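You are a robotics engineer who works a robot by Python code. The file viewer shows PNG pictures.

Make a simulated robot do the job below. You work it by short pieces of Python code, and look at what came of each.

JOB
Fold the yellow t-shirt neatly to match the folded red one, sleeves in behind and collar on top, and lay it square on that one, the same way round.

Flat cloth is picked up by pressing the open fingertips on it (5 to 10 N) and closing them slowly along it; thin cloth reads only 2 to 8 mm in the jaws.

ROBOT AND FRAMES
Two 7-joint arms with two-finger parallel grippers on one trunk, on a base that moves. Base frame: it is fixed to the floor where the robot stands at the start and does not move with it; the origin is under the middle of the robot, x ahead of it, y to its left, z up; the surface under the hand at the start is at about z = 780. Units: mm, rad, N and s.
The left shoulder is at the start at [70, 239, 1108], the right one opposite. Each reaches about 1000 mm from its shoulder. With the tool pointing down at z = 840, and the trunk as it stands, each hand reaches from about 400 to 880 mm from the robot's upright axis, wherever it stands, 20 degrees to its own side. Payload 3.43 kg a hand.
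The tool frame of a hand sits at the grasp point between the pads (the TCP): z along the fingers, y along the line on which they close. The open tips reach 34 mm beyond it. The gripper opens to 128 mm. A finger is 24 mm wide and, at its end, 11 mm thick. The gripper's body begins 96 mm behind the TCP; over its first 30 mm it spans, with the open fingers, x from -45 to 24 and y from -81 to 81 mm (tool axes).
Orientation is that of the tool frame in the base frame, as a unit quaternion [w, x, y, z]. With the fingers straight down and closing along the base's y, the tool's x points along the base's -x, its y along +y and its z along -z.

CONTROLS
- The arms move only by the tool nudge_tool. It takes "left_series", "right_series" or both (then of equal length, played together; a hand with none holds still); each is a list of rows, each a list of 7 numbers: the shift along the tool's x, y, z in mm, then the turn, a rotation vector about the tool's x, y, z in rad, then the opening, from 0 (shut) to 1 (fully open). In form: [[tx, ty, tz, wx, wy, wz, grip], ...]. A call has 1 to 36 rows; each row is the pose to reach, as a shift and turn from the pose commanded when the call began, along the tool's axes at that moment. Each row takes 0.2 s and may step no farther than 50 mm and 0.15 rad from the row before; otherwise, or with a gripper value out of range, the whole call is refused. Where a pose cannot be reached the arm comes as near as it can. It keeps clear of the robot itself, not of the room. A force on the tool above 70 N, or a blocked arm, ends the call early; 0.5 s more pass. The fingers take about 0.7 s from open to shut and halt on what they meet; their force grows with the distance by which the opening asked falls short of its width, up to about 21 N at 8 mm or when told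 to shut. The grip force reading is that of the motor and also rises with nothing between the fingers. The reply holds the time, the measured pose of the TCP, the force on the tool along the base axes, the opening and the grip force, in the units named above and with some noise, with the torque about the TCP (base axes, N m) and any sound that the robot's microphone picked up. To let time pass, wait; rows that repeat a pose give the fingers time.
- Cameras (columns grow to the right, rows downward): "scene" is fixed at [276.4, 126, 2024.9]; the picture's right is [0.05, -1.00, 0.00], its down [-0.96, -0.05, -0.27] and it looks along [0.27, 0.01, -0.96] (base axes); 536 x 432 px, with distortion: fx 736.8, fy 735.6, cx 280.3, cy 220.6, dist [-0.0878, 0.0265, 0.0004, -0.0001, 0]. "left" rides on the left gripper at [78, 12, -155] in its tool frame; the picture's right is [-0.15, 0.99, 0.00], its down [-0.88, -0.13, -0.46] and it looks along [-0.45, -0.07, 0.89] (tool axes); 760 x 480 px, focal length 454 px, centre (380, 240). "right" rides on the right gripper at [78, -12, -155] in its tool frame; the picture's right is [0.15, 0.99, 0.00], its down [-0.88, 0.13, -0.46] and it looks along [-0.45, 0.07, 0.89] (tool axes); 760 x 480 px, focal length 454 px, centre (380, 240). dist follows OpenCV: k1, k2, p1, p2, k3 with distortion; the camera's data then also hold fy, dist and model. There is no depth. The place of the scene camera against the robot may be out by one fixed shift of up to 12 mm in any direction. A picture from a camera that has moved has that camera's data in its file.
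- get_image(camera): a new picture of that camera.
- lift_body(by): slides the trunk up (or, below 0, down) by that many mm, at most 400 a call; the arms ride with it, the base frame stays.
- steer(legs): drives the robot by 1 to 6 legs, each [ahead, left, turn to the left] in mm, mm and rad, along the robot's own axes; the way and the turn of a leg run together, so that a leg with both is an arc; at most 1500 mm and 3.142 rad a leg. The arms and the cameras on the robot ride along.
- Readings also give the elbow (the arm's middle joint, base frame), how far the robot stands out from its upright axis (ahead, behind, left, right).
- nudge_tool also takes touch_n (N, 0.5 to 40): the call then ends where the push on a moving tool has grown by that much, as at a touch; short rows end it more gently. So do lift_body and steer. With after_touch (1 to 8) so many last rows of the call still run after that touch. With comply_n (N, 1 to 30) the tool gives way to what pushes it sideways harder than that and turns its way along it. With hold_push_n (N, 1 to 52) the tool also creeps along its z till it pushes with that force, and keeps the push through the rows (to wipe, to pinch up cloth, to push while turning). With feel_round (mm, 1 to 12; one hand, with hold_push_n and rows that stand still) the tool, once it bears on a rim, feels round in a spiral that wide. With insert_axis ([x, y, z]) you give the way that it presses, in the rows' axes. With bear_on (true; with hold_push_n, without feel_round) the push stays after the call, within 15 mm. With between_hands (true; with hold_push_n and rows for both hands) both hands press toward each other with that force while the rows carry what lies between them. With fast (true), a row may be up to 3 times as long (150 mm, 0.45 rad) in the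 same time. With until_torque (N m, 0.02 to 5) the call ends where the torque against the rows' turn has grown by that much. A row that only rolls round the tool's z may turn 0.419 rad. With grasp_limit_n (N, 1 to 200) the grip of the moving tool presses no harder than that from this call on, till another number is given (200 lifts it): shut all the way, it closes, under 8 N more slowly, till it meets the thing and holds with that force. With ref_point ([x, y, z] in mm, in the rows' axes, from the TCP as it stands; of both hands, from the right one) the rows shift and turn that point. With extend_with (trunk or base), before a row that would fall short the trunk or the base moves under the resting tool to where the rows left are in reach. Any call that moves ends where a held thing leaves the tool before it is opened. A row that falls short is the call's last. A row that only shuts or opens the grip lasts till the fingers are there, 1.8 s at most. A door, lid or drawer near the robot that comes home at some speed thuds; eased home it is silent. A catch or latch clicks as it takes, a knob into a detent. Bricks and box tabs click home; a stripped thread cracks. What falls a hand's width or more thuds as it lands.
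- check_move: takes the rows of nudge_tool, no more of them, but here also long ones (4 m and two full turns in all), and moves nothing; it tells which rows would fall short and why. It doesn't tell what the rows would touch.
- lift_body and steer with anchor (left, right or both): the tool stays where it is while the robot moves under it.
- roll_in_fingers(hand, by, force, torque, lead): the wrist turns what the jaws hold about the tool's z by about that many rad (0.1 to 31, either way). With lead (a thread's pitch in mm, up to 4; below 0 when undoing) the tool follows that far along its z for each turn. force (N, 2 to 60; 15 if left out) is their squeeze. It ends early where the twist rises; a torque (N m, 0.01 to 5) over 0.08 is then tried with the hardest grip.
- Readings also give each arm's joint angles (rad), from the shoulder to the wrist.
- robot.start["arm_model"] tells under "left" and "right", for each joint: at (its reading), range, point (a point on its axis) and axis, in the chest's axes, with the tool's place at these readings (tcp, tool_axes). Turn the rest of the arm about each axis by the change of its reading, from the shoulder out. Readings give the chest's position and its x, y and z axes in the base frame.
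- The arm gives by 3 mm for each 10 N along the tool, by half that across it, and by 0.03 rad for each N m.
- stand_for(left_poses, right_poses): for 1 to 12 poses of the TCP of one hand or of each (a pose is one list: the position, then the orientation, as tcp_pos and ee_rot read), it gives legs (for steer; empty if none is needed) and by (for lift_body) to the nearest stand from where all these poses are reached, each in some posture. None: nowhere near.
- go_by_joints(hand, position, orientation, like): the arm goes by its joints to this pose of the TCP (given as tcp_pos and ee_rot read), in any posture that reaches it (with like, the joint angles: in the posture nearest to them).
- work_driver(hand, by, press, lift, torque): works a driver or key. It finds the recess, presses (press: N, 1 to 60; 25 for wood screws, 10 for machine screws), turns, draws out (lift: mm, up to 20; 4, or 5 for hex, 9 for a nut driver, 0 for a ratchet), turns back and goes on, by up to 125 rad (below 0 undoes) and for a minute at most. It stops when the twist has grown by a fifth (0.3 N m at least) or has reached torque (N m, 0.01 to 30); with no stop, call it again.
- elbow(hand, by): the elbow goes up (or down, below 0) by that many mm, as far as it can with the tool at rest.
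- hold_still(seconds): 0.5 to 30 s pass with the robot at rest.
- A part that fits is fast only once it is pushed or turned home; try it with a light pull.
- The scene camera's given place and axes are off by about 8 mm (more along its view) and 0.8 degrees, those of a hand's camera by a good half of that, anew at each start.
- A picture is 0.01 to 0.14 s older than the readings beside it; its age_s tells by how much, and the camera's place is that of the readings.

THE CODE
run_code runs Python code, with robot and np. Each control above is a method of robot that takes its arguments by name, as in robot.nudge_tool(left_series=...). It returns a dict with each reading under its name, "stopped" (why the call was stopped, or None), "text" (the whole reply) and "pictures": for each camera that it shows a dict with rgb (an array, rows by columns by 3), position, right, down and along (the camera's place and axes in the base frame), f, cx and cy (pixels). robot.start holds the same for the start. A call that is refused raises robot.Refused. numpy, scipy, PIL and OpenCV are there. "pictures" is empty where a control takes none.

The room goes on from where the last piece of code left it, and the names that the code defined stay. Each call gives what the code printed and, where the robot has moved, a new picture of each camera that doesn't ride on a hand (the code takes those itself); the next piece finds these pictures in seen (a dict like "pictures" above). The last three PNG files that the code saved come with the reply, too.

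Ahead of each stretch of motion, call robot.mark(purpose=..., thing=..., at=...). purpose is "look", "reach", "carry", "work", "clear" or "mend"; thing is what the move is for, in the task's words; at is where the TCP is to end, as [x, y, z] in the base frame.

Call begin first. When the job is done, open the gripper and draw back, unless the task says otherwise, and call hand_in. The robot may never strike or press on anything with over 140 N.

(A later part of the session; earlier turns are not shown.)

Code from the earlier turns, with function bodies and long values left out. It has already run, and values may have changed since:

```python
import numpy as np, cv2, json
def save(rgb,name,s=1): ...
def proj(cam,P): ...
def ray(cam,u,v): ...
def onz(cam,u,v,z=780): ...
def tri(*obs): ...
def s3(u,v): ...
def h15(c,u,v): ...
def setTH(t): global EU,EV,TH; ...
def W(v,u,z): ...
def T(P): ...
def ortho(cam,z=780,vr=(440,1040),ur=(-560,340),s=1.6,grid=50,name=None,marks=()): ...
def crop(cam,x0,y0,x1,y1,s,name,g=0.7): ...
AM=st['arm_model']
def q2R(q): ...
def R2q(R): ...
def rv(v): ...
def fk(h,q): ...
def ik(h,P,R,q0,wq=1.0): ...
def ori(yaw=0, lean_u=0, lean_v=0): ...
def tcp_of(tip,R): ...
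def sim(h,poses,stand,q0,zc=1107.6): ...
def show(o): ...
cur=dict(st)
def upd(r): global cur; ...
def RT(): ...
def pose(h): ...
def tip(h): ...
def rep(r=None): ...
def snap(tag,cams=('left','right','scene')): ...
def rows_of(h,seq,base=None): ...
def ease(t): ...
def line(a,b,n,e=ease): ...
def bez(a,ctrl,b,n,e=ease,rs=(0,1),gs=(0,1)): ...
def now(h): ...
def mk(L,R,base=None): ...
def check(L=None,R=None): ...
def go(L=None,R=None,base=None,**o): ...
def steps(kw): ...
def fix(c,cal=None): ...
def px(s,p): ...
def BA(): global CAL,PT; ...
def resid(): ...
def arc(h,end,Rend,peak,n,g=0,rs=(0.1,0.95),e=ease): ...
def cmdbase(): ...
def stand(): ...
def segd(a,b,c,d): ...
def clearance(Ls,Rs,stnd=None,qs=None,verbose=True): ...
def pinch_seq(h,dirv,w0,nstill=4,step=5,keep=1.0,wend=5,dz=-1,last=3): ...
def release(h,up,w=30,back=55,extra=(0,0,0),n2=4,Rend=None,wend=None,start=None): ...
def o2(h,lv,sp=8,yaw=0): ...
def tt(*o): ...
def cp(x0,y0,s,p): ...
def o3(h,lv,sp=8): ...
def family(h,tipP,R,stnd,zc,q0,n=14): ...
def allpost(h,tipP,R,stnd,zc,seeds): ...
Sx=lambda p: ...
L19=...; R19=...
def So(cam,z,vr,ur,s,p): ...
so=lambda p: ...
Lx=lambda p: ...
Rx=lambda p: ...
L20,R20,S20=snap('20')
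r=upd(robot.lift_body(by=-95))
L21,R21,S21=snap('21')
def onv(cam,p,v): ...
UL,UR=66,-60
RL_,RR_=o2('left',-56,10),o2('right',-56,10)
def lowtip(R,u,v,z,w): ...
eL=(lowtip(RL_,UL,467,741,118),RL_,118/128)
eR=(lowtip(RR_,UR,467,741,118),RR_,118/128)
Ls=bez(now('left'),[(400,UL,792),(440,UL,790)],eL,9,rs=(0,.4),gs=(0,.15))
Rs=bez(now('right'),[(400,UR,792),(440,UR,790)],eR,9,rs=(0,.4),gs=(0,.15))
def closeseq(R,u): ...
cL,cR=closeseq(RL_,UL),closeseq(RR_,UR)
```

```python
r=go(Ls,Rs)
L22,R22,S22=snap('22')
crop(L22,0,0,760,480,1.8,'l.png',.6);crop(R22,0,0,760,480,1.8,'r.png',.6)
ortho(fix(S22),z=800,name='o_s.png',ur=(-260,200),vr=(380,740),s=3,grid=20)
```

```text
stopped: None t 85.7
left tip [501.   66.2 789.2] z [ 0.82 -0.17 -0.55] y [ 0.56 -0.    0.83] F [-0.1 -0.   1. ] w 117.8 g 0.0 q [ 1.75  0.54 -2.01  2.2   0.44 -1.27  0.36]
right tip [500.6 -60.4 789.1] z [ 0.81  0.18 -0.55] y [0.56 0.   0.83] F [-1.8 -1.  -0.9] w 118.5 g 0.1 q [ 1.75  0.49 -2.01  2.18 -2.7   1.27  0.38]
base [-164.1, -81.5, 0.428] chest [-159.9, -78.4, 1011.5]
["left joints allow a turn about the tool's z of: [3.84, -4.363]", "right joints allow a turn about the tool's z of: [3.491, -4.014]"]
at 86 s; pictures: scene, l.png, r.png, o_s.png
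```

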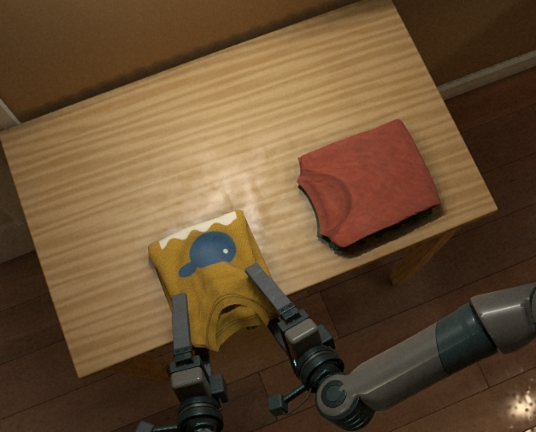

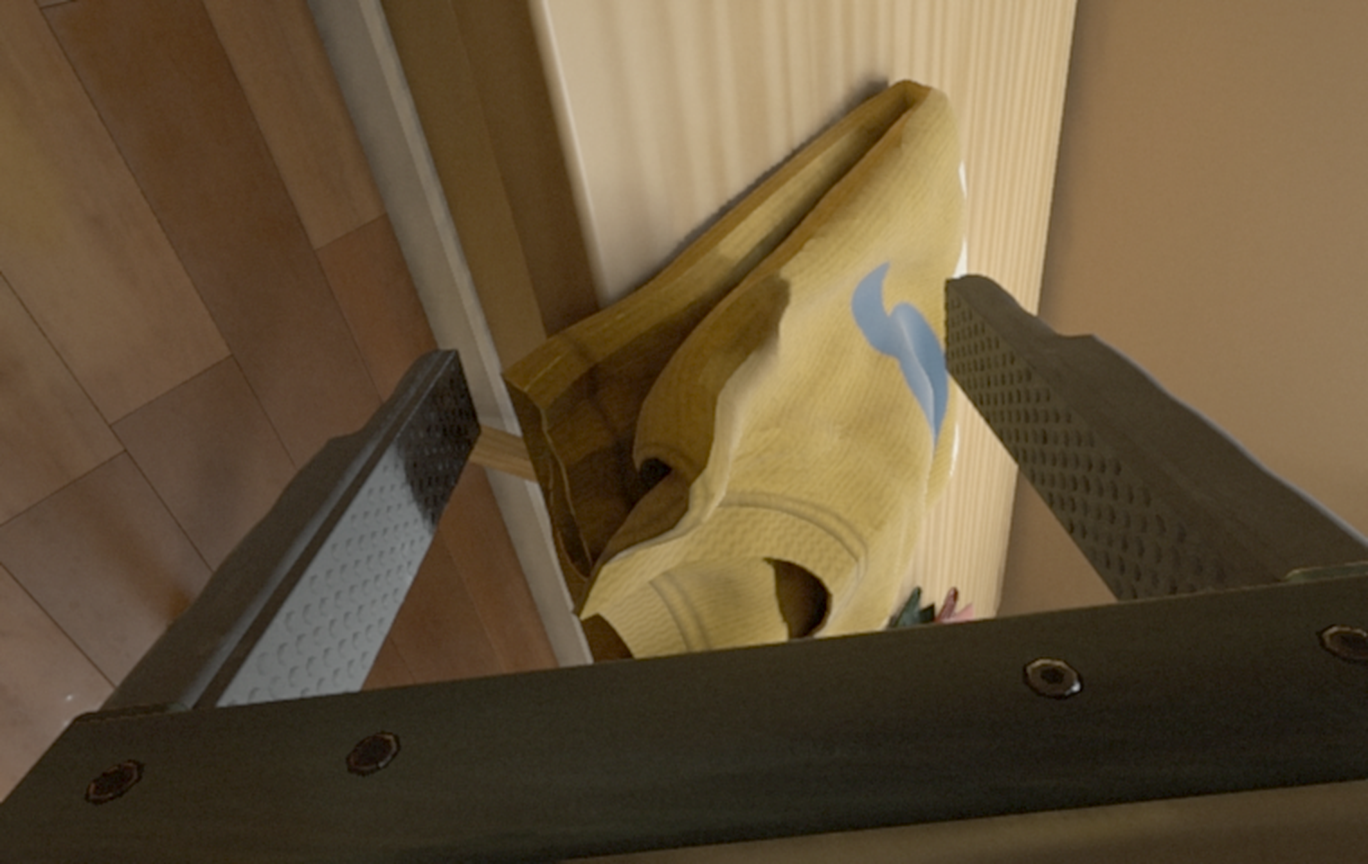

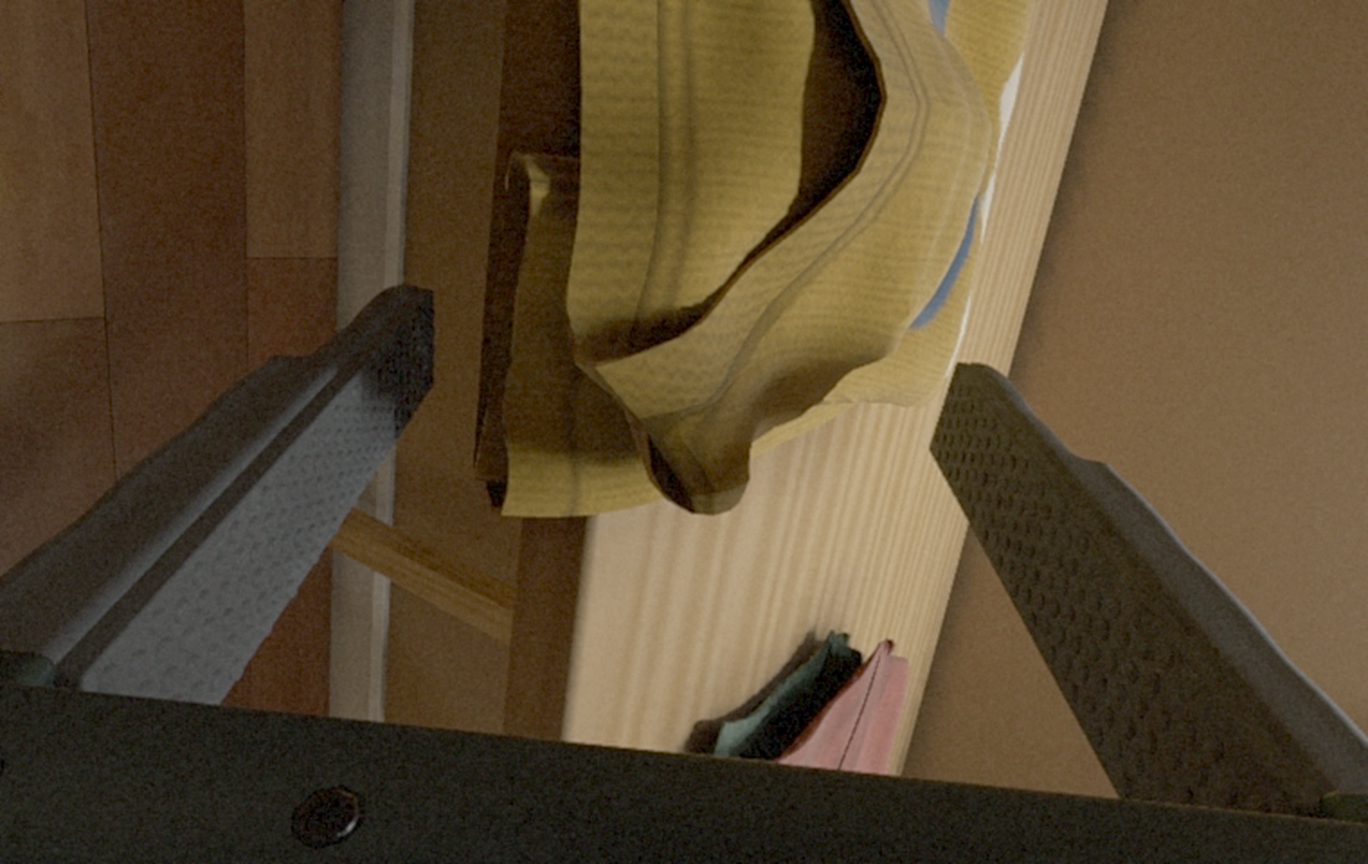

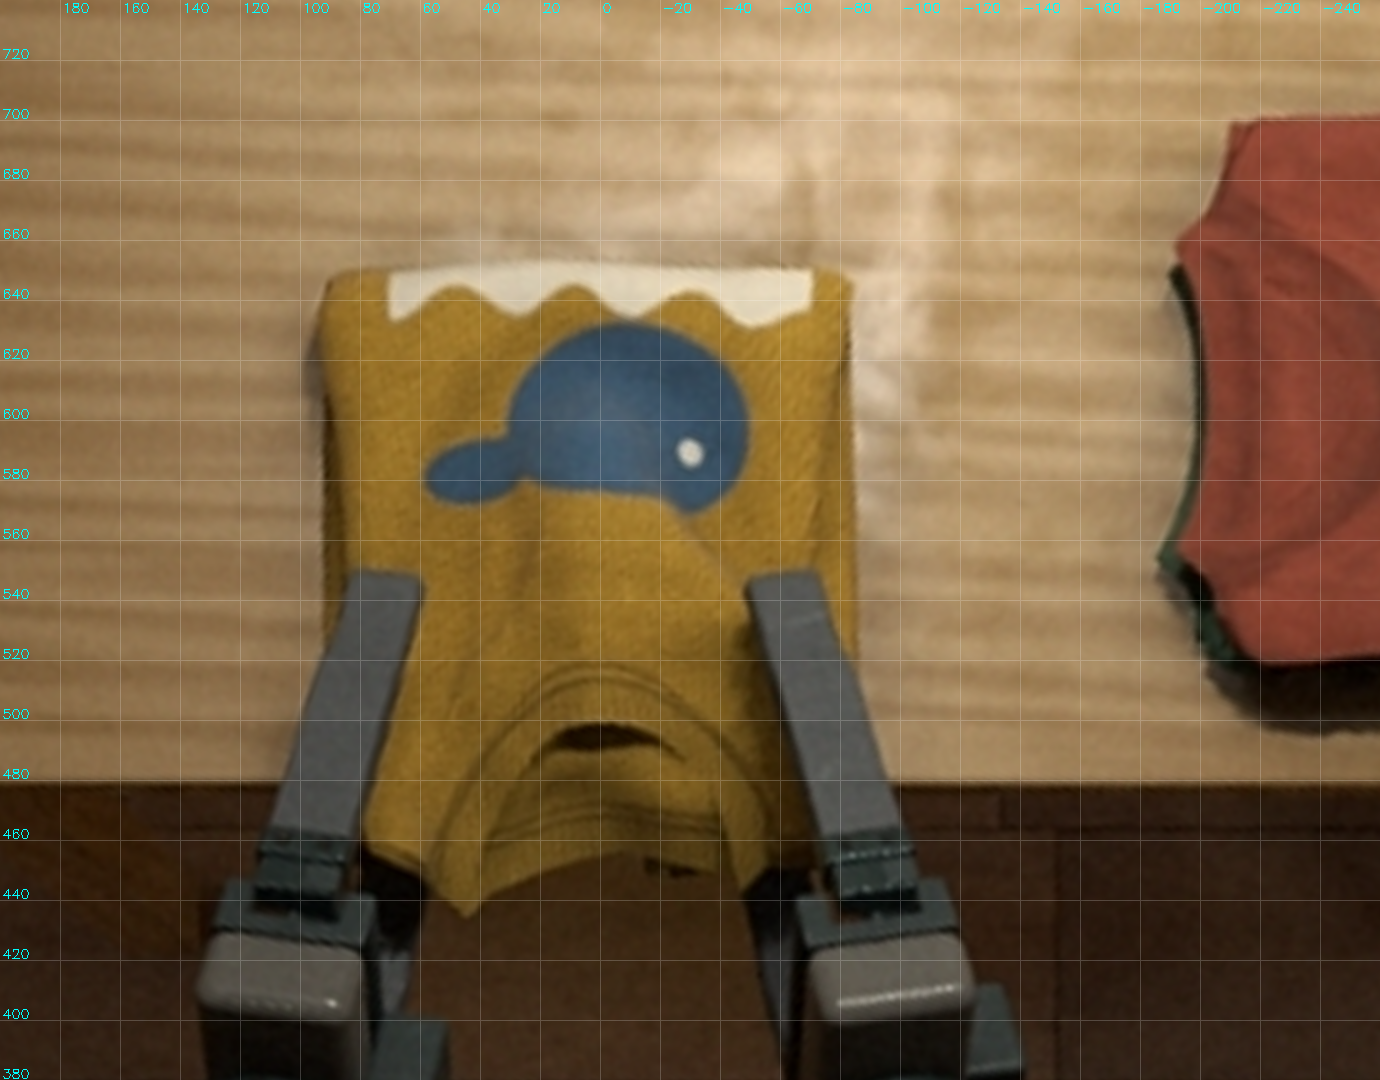

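```python
def closeseq(R,u):
    path=[(472,743,114),(474.5,749,107),(474.5,758,98),(474.5,768,88),(474.5,778,77),(476,786,64),(477,789,50),(477,789,36),(477,789,22),(477,789,10),(477,789,9),(477,789,9),(477,789,9)]
    ws=[118,118,112,103,93,82,70,57,43,29,16,0,0]
    return [(lowtip(R,u,v,z,w),R,wc/128) for (v,z,w),wc in zip(path,ws)]
cL,cR=closeseq(RL_,UL),closeseq(RR_,UR)
c=check(cL,cR)
if 'every row' in c['text']:
    r=go(cL,cR)
    L23,R23,S23=snap('23')
    crop(L23,0,0,760,480,1.8,'l.png',.6);crop(R23,0,0,760,480,1.8,'r.png',.6)
    ortho(fix(S23),z=800,name='o_s.png',ur=(-260,200),vr=(380,740),s=3,grid=20)
```

```text
left_series 13 max step 7.0 0.003
right_series 13 max step 7.0 0.005
CHECK: every row is in reach
stopped: None t 94.0
left tip [478.8  66.5 792.8] z [ 0.81 -0.18 -0.55] y [0.56 0.   0.83] F [ 0.2 -0.2  2. ] w 7.9 g 19.4 q [ 1.75  0.54 -2.01  2.27  0.43 -1.32  0.39]
right tip [478.9 -60.1 792.3] z [ 0.82  0.17 -0.55] y [0.56 0.   0.83] F [-2.  -1.6 -0.9] w 8.6 g 7.6 q [ 1.76  0.48 -2.01  2.25 -2.7   1.34  0.41]
base [-164.1, -81.5, 0.428] chest [-160.0, -78.4, 1011.3]
["left joints allow a turn about the tool's z of: [4.014, -4.363]", "right joints allow a turn about the tool's z of: [3.316, -4.014]"]
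at 94 s; pictures: scene, l.png, r.png, o_s.png
```

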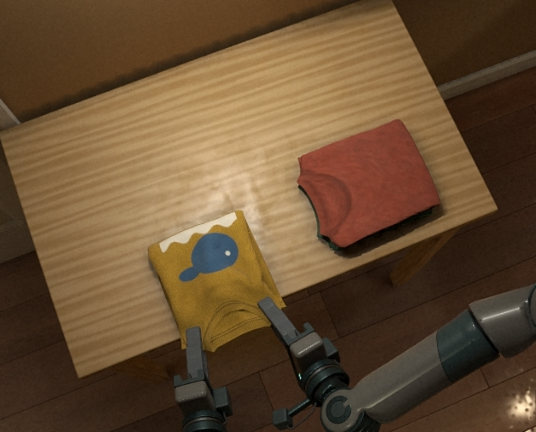

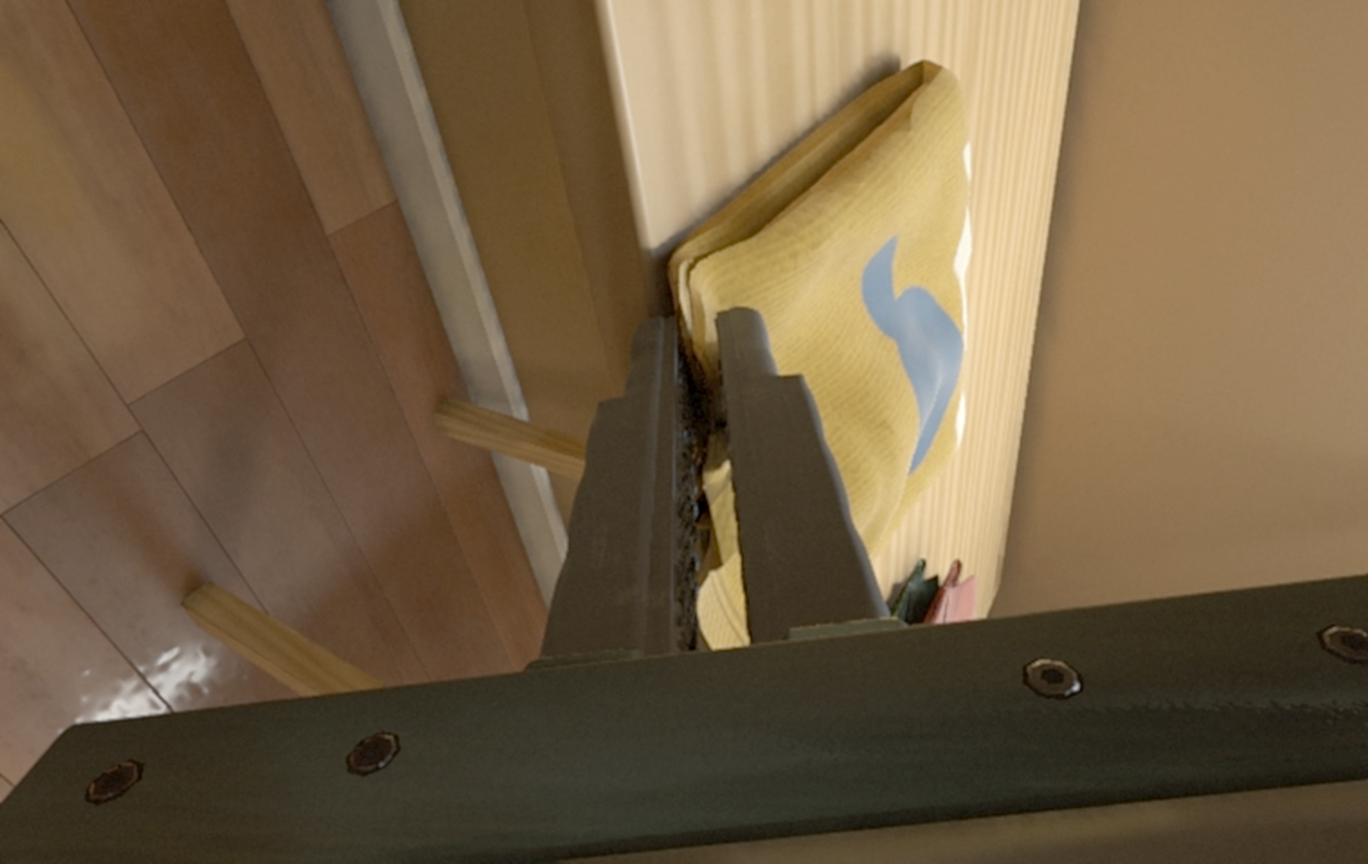

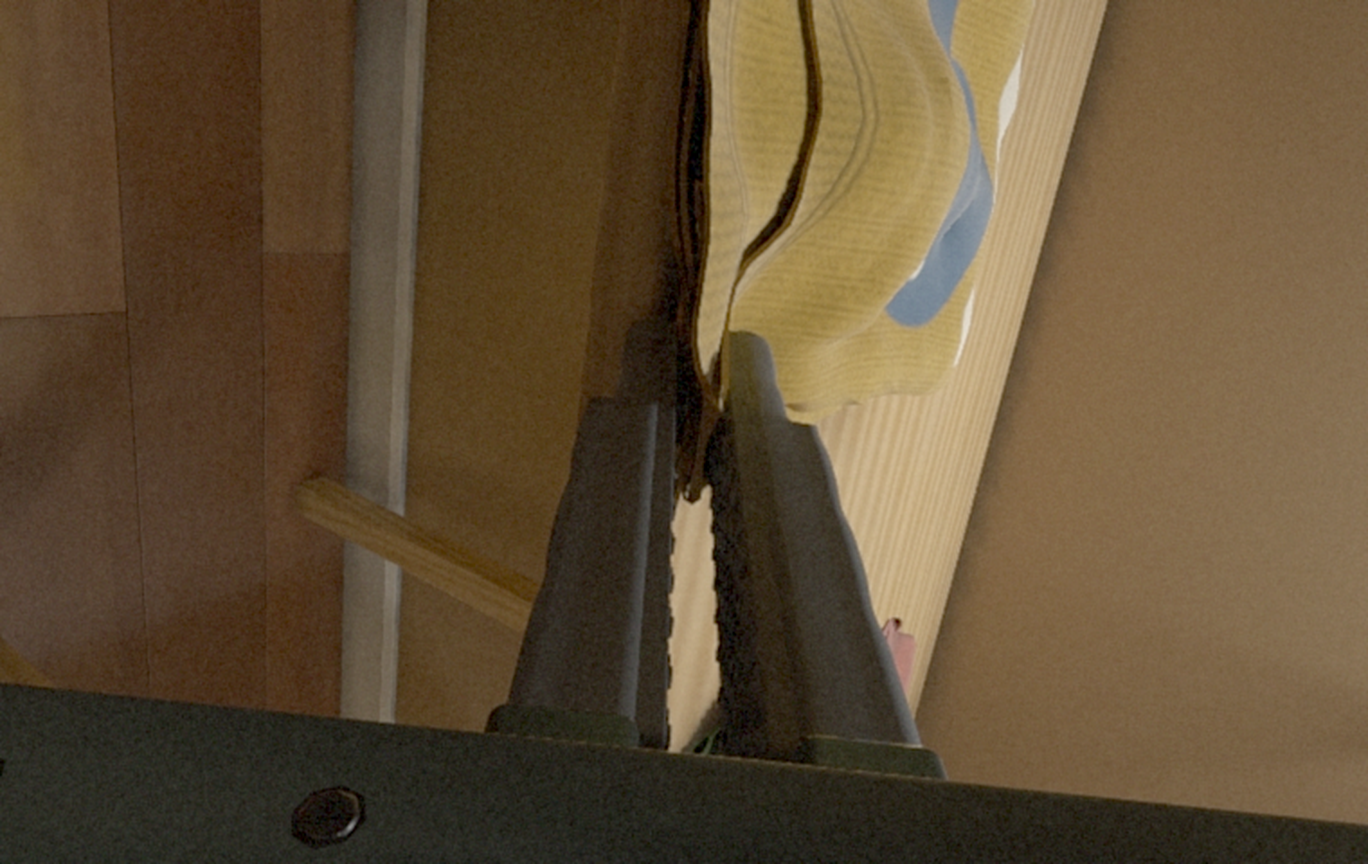

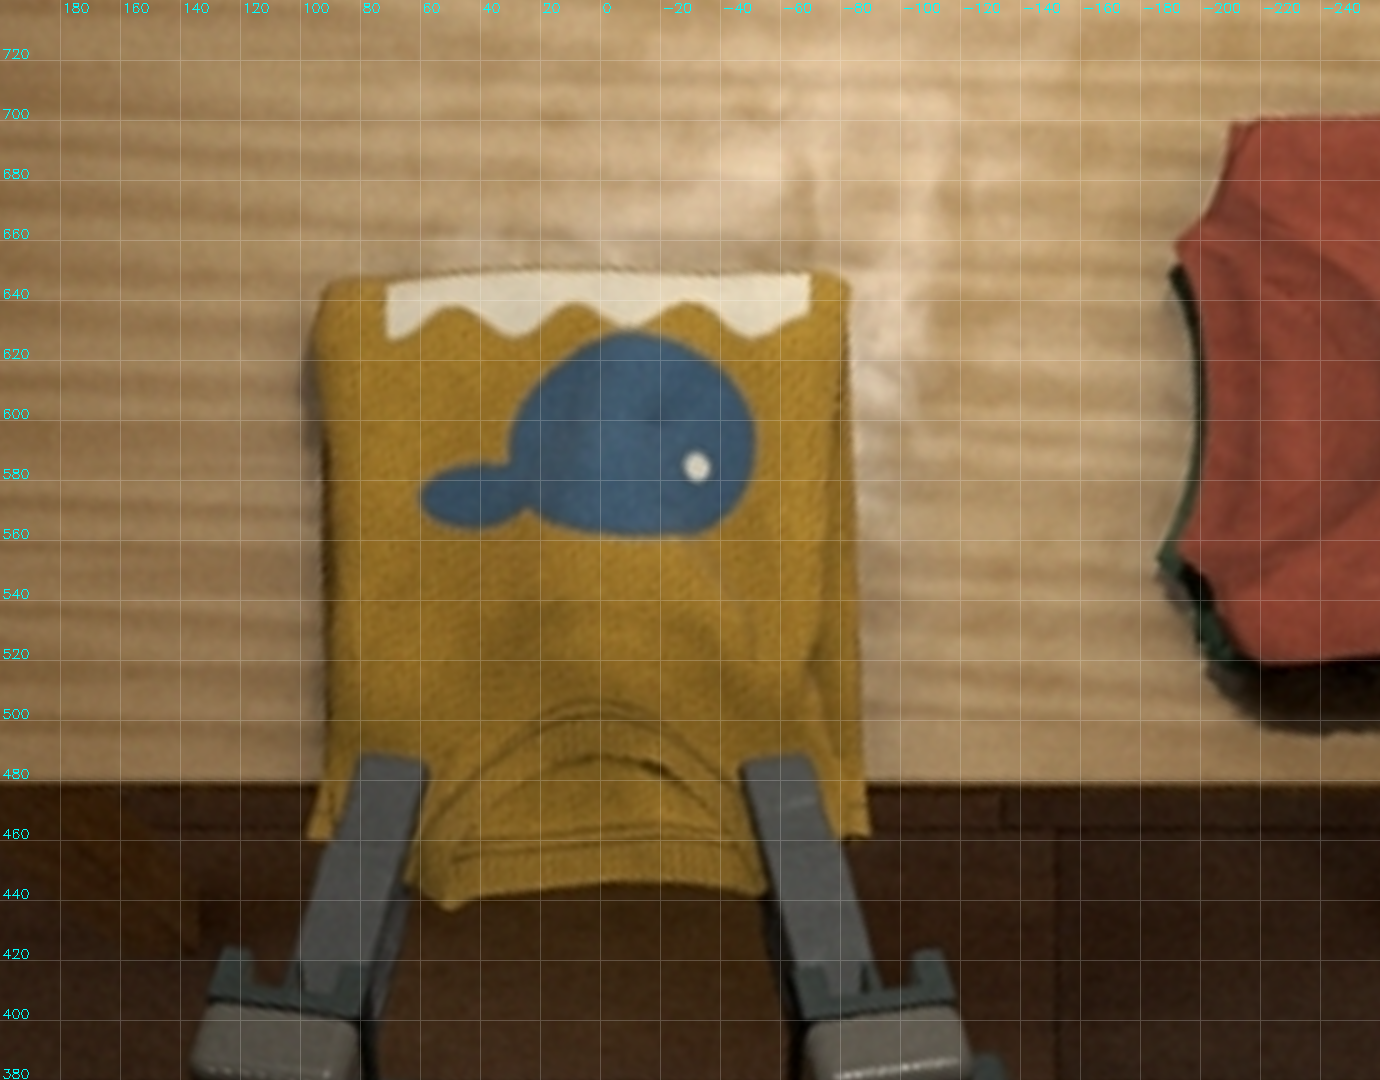

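```python
L24,R24,S24=snap('24'); rep(); print(stand())
ortho(fix(S24),z=810,name='o_s.png',ur=(-480,140),vr=(400,760),s=2.3,grid=20)
VC=606.
def placepose(h,u,z,lv):
    off=62.5 if h=='left' else -64.
    return (np.array([VC+off,u,z],float),o2(h,lv,10,yaw=-90))
def margin(h,q):
    lo,hi=np.array(AM[h]['range']).T; return float(np.minimum(q-lo,hi-q).min())
keys=[(-395,1030,-25),(-370,965,-30),(-300,900,-40),(-243,828,-48),(-195,885,-48)]
res=[]
for hd in(-20,-35,-50):
  for v0 in(0,60,120):
    for u0 in(-100,0,100,200):
      zc=1110; m=[];ee=[]
      for h,q0 in(('left',[1.9,.4,-1.9,1.6,1.3,-1.2,-.9]),('right',[1.9,.5,-1.9,1.7,-1.6,1.3,.6])):
        o=sim(h,[placepose(h,*k) for k in keys],(v0,u0,hd),q0,zc)
        m.append(round(min(margin(h,x[0]) for x in o),2)); ee.append(round(max(x[1] for x in o)))
      arr=np.array([v0,u0])+783*np.array([np.cos(np.radians(hd)),np.sin(np.radians(hd))])
      res.append((min(m),hd,v0,u0,m,ee,arr.round().tolist()))
for x in sorted(res,reverse=True)[:16]: print(x)
```

```text
left tip [478.8  66.5 792.8] z [ 0.81 -0.18 -0.55] y [0.56 0.   0.83] F [ 0.2 -0.2  2. ] w 7.9 g 19.4 q [ 1.75  0.54 -2.01  2.27  0.43 -1.32  0.39]
right tip [478.9 -60.1 792.3] z [ 0.82  0.17 -0.55] y [0.56 0.   0.83] F [-2.  -1.6 -0.9] w 8.6 g 7.6 q [ 1.76  0.48 -2.01  2.25 -2.7   1.34  0.41]
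base [-164.1, -81.5, 0.428] chest [-160.0, -78.4, 1011.3]
(np.float64(-186.1423584469228), np.float64(-5.471429657671147), np.float64(-0.17740636840076612))
(0.21, -50, 120, 200, [0.51, 0.21], [0, 0], [623.0, -400.0])
(0.19, -20, 120, 0, [0.44, 0.19], [0, 0], [856.0, -268.0])
(0.19, -20, 60, 0, [0.39, 0.19], [0, 0], [796.0, -268.0])
(0.19, -20, 0, 0, [0.25, 0.19], [0, 0], [736.0, -268.0])
(0.19, -35, 120, 100, [0.51, 0.19], [0, 0], [761.0, -349.0])
(0.19, -35, 60, 100, [0.52, 0.19], [0, 0], [701.0, -349.0])
(0.14, -35, 0, 200, [0.14, 0.32], [55, 0], [641.0, -249.0])
(0.13, -35, 0, 100, [0.33, 0.13], [0, 0], [641.0, -349.0])
(0.12, -50, 60, 200, [0.59, 0.12], [0, 0], [563.0, -400.0])
(0.1, -20, 120, 100, [0.1, 0.1], [0, 0], [856.0, -168.0])
(0.09, -35, 120, 200, [0.09, 0.18], [2, 0], [761.0, -249.0])
(0.03, -20, 0, 100, [0.03, 0.2], [47, 0], [736.0, -168.0])
(0.03, -50, 0, 200, [0.14, 0.03], [6, 0], [503.0, -400.0])
(0.02, -20, 120, 200, [0.02, 0.05], [60, 0], [856.0, -68.0])
(0.02, -20, 120, -100, [0.46, 0.02], [0, 0], [856.0, -368.0])
(0.02, -20, 60, 200, [0.02, 0.14], [81, 0], [796.0, -68.0])
at 94 s; pictures: o_s.png
```

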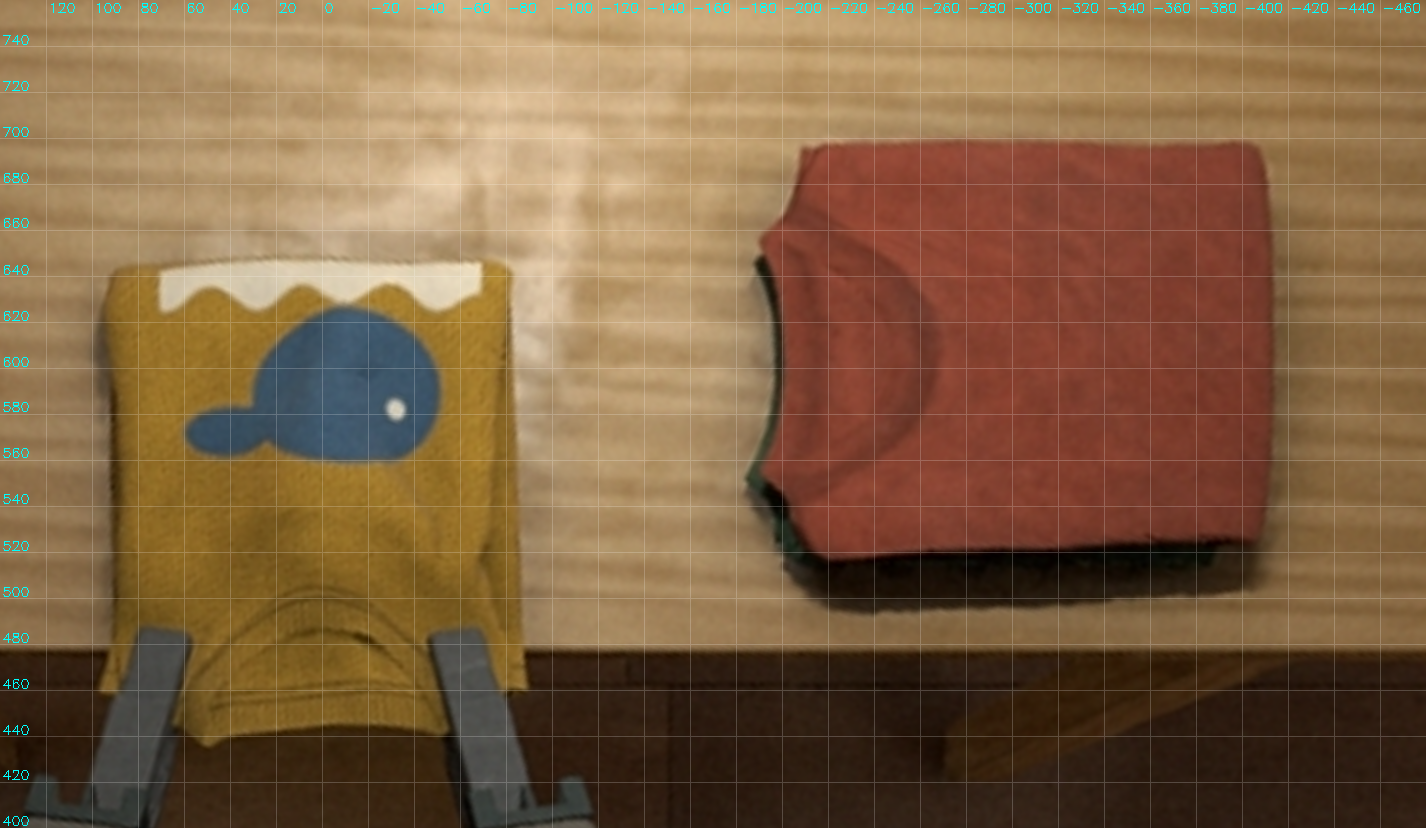

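```python
HW=63.3
def pair(c,yaw,lv,g=0):
    Rz=rv([0,0,np.radians(yaw)]); c=np.array(c,float)
    return (c+Rz@np.array([0,HW,0]),o2('left',lv,10,yaw),g),(c-Rz@np.array([0,HW,0]),o2('right',lv,10,yaw),g)
def pairpath(c0,ctrl,c1,y0,y1,l0,l1,n,e=ease,ys=(0,1)):
    pts=bez((c0,np.eye(3),0),ctrl,(c1,np.eye(3),1),n,e=e); L=[];R=[]
    for p,_,t in pts:
        ty=float(np.clip((t-ys[0])/(ys[1]-ys[0]),0,1))
        a,b=pair(p,y0+(y1-y0)*ty,l0+(l1-l0)*t); L.append(a);R.append(b)
    return L,R
def mid(): return (tip('left')+tip('right'))/2
Ls,Rs=pairpath(mid(),[(495,3,885)],(568,3,937),0,0,-56,-28,11)
ol,orr=clearance(Ls,Rs); c=check(Ls,Rs)
qs={'left_joint angles':ol[-1][0],'right_joint angles':orr[-1][0]}
zc_save=cur['chest position']; cur['chest position']=[0,0,1111]
for stnd in((30,70,-35),(40,110,-40),(20,40,-30),(70,150,-45)):
    a=np.radians(stnd[2]); c0=np.array([stnd[0]+754*np.cos(a)-8*np.sin(a),stnd[1]+754*np.sin(a)+8*np.cos(a),1037])
    L1_,R1_=pairpath(c0,[(608,-390,1035)],(608,-392,1000),stnd[2],-90,-28,-28,10)
    L2_,R2_=pairpath((608,-392,1000),[(608,-290,940)],(608,-240,828),-90,-90,-28,-50,12)
    L3_,R3_=pairpath((608,-240,828),[],(608,-190,880),-90,-90,-50,-48,3)
    print(stnd,c0.round()); ol,orr=clearance(L1_+L2_+L3_,R1_+R2_+R3_,stnd,qs)
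    print(min(margin('left',o[0]) for o in ol),min(margin('right',o[0]) for o in orr))
    show([ol[9],ol[21],orr[9],orr[21]])
cur['chest position']=zc_save
```

```text
gap [49, 49, 49, 49, 49, 49, 49, 49, 49, 49, 49] ikerr 0.0 0.0
left_series 11 max step 22.4 0.058
right_series 11 max step 22.4 0.058
CHECK: every row is in reach
(30, 70, -35) [ 652. -356. 1037.]
gap [49, 49, 49, 49, 49, 49, 49, 49, 49, 49, 49, 49, 49, 49, 49, 49, 49, 49, 49, 49, 49, 49, 49, 49, 49] ikerr 0.0 0.0
0.6559951792611756 0.07181798178844434
[ 1.73  0.25 -1.53  0.98  1.95 -1.29 -1.86] 0.0 elbow [ 613.   50. 1182.] wrist [ 718. -267. 1235.]
[ 1.31  0.83 -1.49  1.66  1.83 -0.67 -2.  ] 0.0 elbow [ 645.  292. 1035.] wrist [718. -36. 999.]
[ 2.06  0.25 -1.93  1.66 -1.59  1.5   0.69] 0.0 elbow [ 218. -445. 1301.] wrist [ 498. -267. 1235.]
[ 1.83 -0.29 -2.16  1.65 -1.79  1.67  1.22] 0.0 elbow [ 360. -270. 1200.] wrist [498. -36. 999.]
(40, 110, -40) [ 623. -369. 1037.]
gap [49, 49, 49, 49, 49, 49, 49, 49, 49, 49, 49, 49, 49, 49, 49, 49, 49, 49, 49, 49, 49, 49, 49, 49, 49] ikerr 0.0 0.0
0.6940696968826117 0.07667957352779631
[ 1.73  0.29 -1.55  0.98  1.94 -1.27 -1.82] 0.0 elbow [ 627.   54. 1183.] wrist [ 718. -267. 1235.]
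[ 1.33  0.87 -1.53  1.69  1.77 -0.62 -1.9 ] 0.0 elbow [ 672.  296. 1044.] wrist [718. -36. 999.]
[ 2.04  0.21 -1.92  1.58 -1.61  1.47  0.58] 0.0 elbow [ 198. -411. 1294.] wrist [ 498. -267. 1235.]
[ 1.83 -0.29 -2.16  1.65 -1.85  1.64  1.16] 0.0 elbow [ 339. -258. 1199.] wrist [498. -36. 999.]
(20, 40, -30) [ 677. -330. 1037.]
gap [49, 49, 49, 49, 49, 49, 49, 49, 49, 49, 49, 49, 49, 49, 49, 49, 49, 49, 49, 49, 49, 49, 49, 49, 49] ikerr 0.0 0.0
0.5849227102171016 0.08839293174912288
[ 1.72  0.18 -1.52  0.93  1.96 -1.31 -1.92] 0.0 elbow [ 591.   41. 1180.] wrist [ 718. -267. 1235.]
[ 1.29  0.76 -1.45  1.6   1.88 -0.74 -2.1 ] 0.0 elbow [ 618.  285. 1026.] wrist [718. -36. 999.]
[ 2.08  0.29 -1.95  1.72 -1.58  1.53  0.78] 0.0 elbow [ 237. -470. 1306.] wrist [ 498. -267. 1235.]
[ 1.83 -0.27 -2.17  1.65 -1.74  1.69  1.27] 0.0 elbow [ 377. -279. 1200.] wrist [498. -36. 999.]
(70, 150, -45) [ 609. -378. 1037.]
gap [49, 49, 49, 49, 49, 49, 49, 49, 49, 49, 49, 49, 49, 49, 49, 49, 49, 49, 49, 49, 49, 49, 49, 49, 49] ikerr 0.0 0.0
0.6149873554218075 0.10259382521802185
[ 1.75  0.34 -1.57  1.04  1.91 -1.24 -1.72] 0.0 elbow [ 660.   62. 1186.] wrist [ 718. -267. 1235.]
[ 1.38  0.91 -1.6   1.78  1.62 -0.54 -1.68] 0.0 elbow [ 717.  297. 1057.] wrist [718. -36. 999.]
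[ 2.03  0.21 -1.91  1.56 -1.63  1.43  0.49] 0.0 elbow [ 185. -382. 1290.] wrist [ 498. -267. 1235.]
[ 1.83 -0.26 -2.16  1.71 -1.92  1.62  1.14] 0.0 elbow [ 331. -250. 1201.] wrist [498. -36. 999.]
at 94 s; pictures: scene
```

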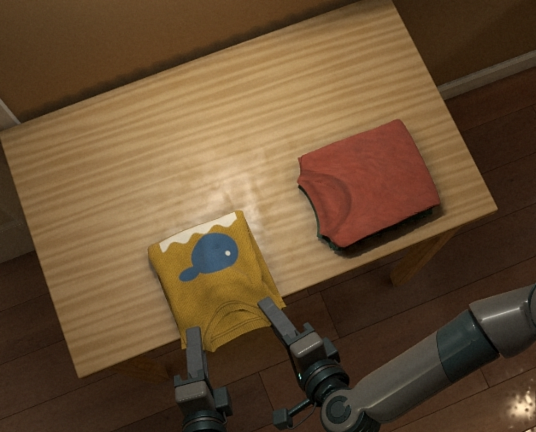

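```python
robot.mark(purpose='carry',thing='folded yellow t-shirt onto the red one',at=W(670,-215,850).tolist())
r=go(Ls,Rs)
if r['stopped'] is None:
    r=upd(robot.lift_body(by=100)); rep(r)
L25,R25,S25=snap('25')
crop(L25,0,0,760,480,1.5,'l.png',.6);crop(R25,0,0,760,480,1.5,'r.png',.6);crop(S25,60,100,330,400,4,'s.png',.8)
```

```text
stopped: None t 96.9
left tip [567.4  65.  938. ] z [ 0.47 -0.18 -0.86] y [ 0.88 -0.    0.48] F [-0.8 -0.2  0.1] w 7.9 g 19.4 q [ 2.03  0.46 -1.83  1.6   1.6  -1.13 -0.44]
right tip [567.6 -60.4 937.7] z [ 0.47  0.18 -0.86] y [ 0.88 -0.01  0.48] F [-1.2 -0.4 -1.2] w 8.6 g 7.2 q [ 2.03  0.42 -1.84  1.58 -1.53  1.12 -0.43]
base [-164.2, -81.5, 0.428] chest [-159.6, -78.3, 1011.7]
["left joints allow a turn about the tool's z of: [2.443, -3.491]", "right joints allow a turn about the tool's z of: [3.491, -2.443]"]
stopped: None t 99.1
left tip [ 567.9   65.4 1036.2] z [ 0.46 -0.17 -0.87] y [ 0.88 -0.    0.47] F [-0.1 -0.  -0.4] w 7.9 g 20.4 q [ 2.04  0.45 -1.85  1.59  1.62 -1.13 -0.45]
right tip [ 568.7  -60.4 1036.5] z [ 0.47  0.18 -0.87] y [ 0.88 -0.01  0.47] F [-1.1 -0.7 -2. ] w 8.6 g 7.4 q [ 2.03  0.42 -1.84  1.58 -1.53  1.12 -0.43]
base [-164.1, -81.5, 0.428] chest [-158.8, -77.8, 1110.9]
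at 100 s; pictures: scene, l.png, r.png, s.png
```

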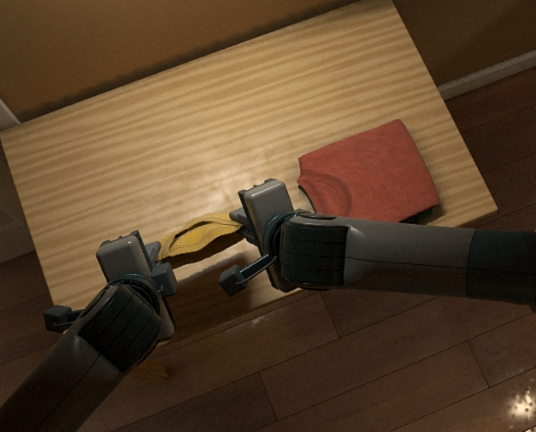

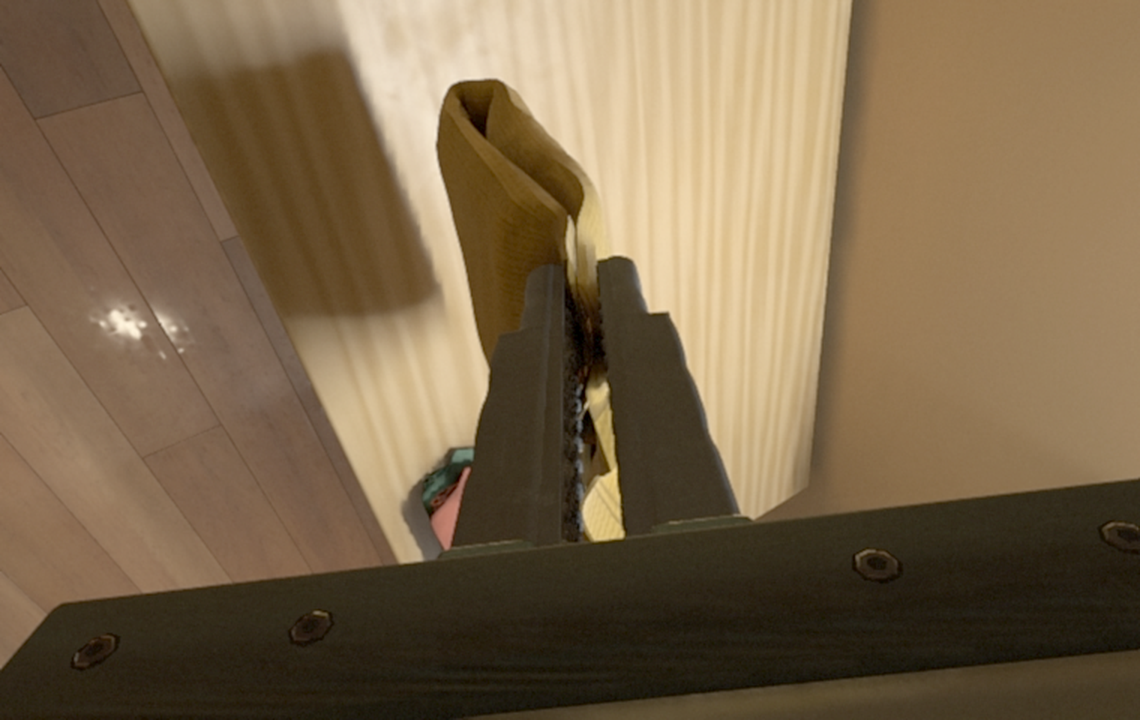

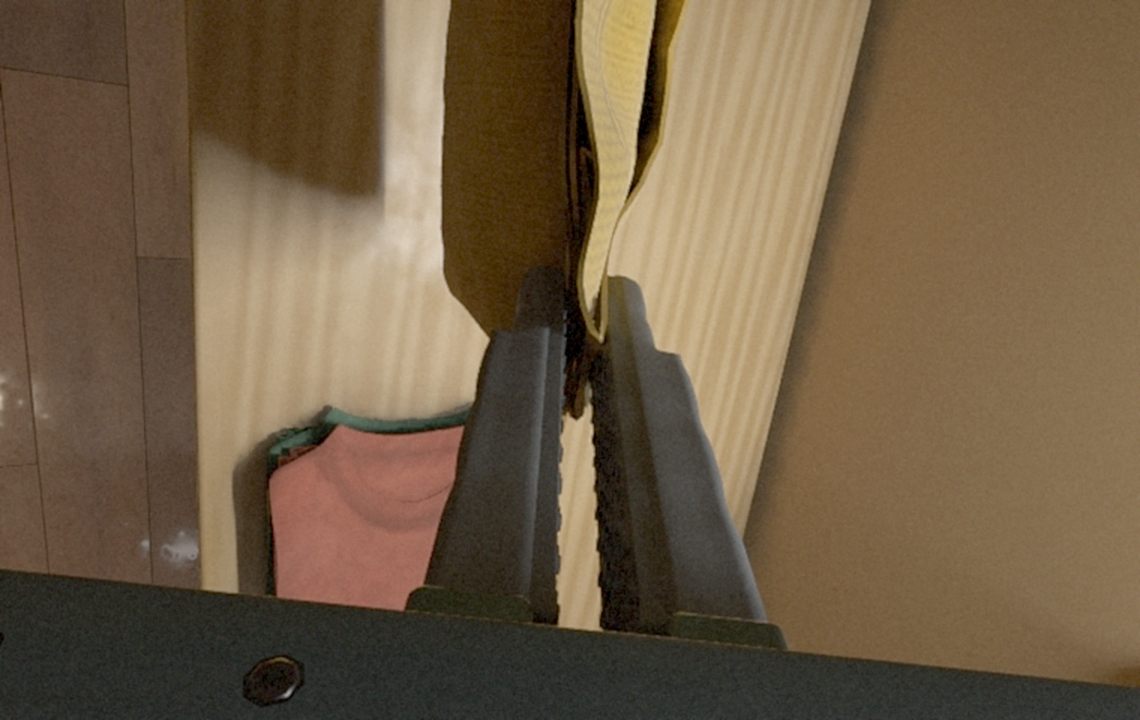

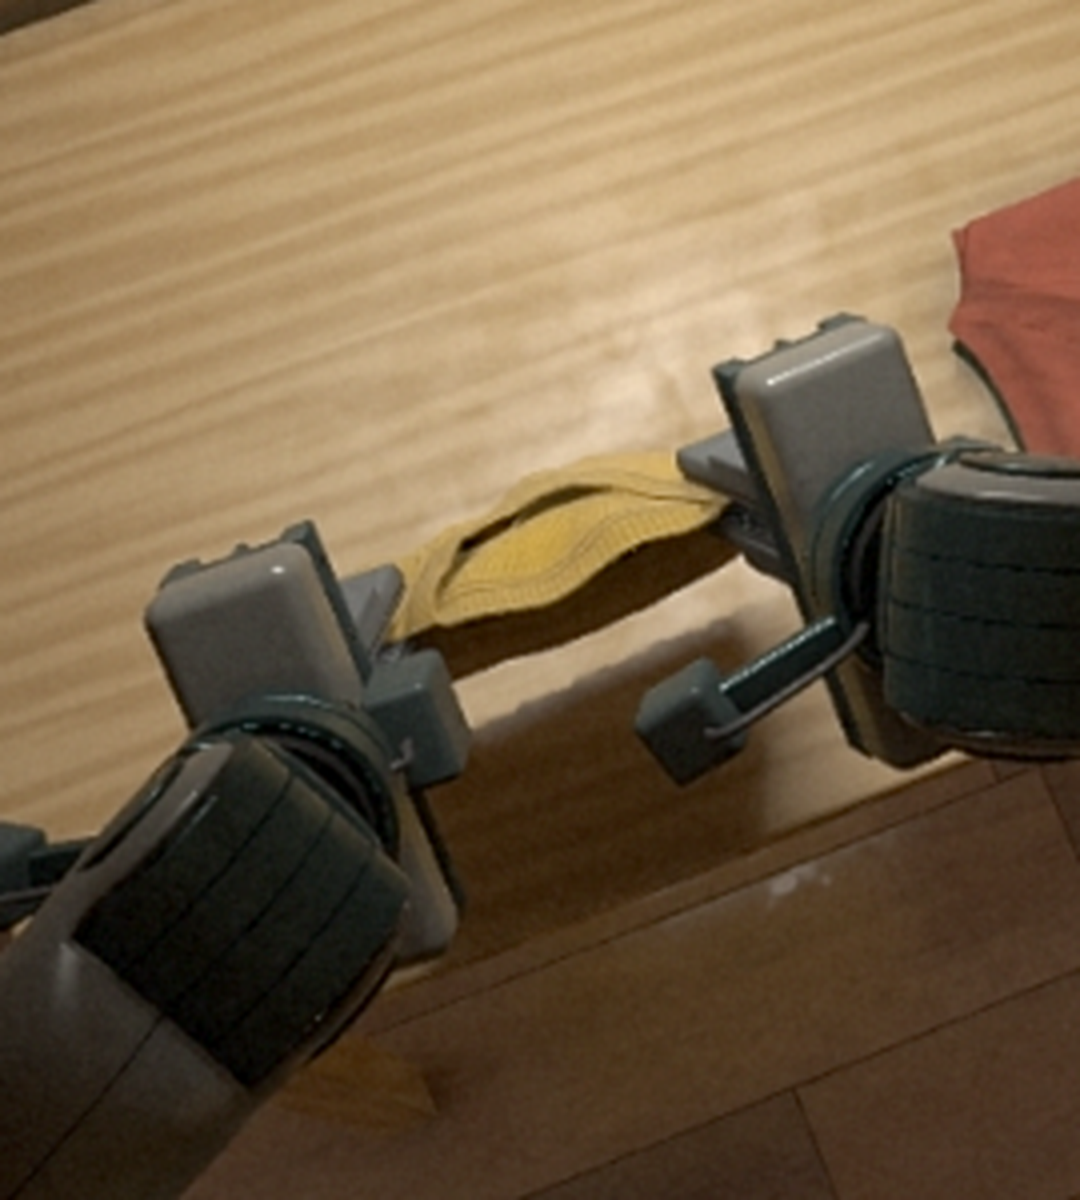

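```python
def onu(cam,p,u):
    o,d=ray(fix(cam),*p); o=T(o); d=T(d); return (o+d*(u-o[1])/d[1]).round()
print('bottom',[onu(L25,px(1.5,p),92).tolist() for p in((455,86),(498,82),(440,120))])
r=upd(robot.steer(legs=[[179,196,-0.695]])); rep(r); print(stand(),mid().round())
L26,R26,S26=snap('26')
crop(L26,0,0,760,480,1.5,'l.png',.6);crop(R26,0,0,760,480,1.5,'r.png',.6)
```

```text
bottom [[597.0, 92.0, 871.0], [613.0, 92.0, 886.0], [573.0, 92.0, 915.0]]
stopped: None t 103.2
left tip [ 669.2 -314.7 1036.5] z [ 0.24 -0.43 -0.87] y [ 0.68 -0.57  0.47] F [-0.4  0.4 -0.1] w 7.9 g 19.8 q [ 2.04  0.45 -1.84  1.59  1.62 -1.13 -0.45]
right tip [ 588.5 -411.3 1037. ] z [ 0.47 -0.16 -0.87] y [ 0.67 -0.57  0.47] F [-1.   0.5 -1.6] w 8.6 g 7.2 q [ 2.03  0.42 -1.84  1.58 -1.53  1.12 -0.43]
base [-2.0, 123.4, -0.269] chest [2.3, 121.3, 1110.9]
(np.float64(46.747780551999426), np.float64(112.94564325439964), np.float64(-40.112564689019145)) [ 629. -363. 1037.]
at 105 s; pictures: scene, l.png, r.png
```

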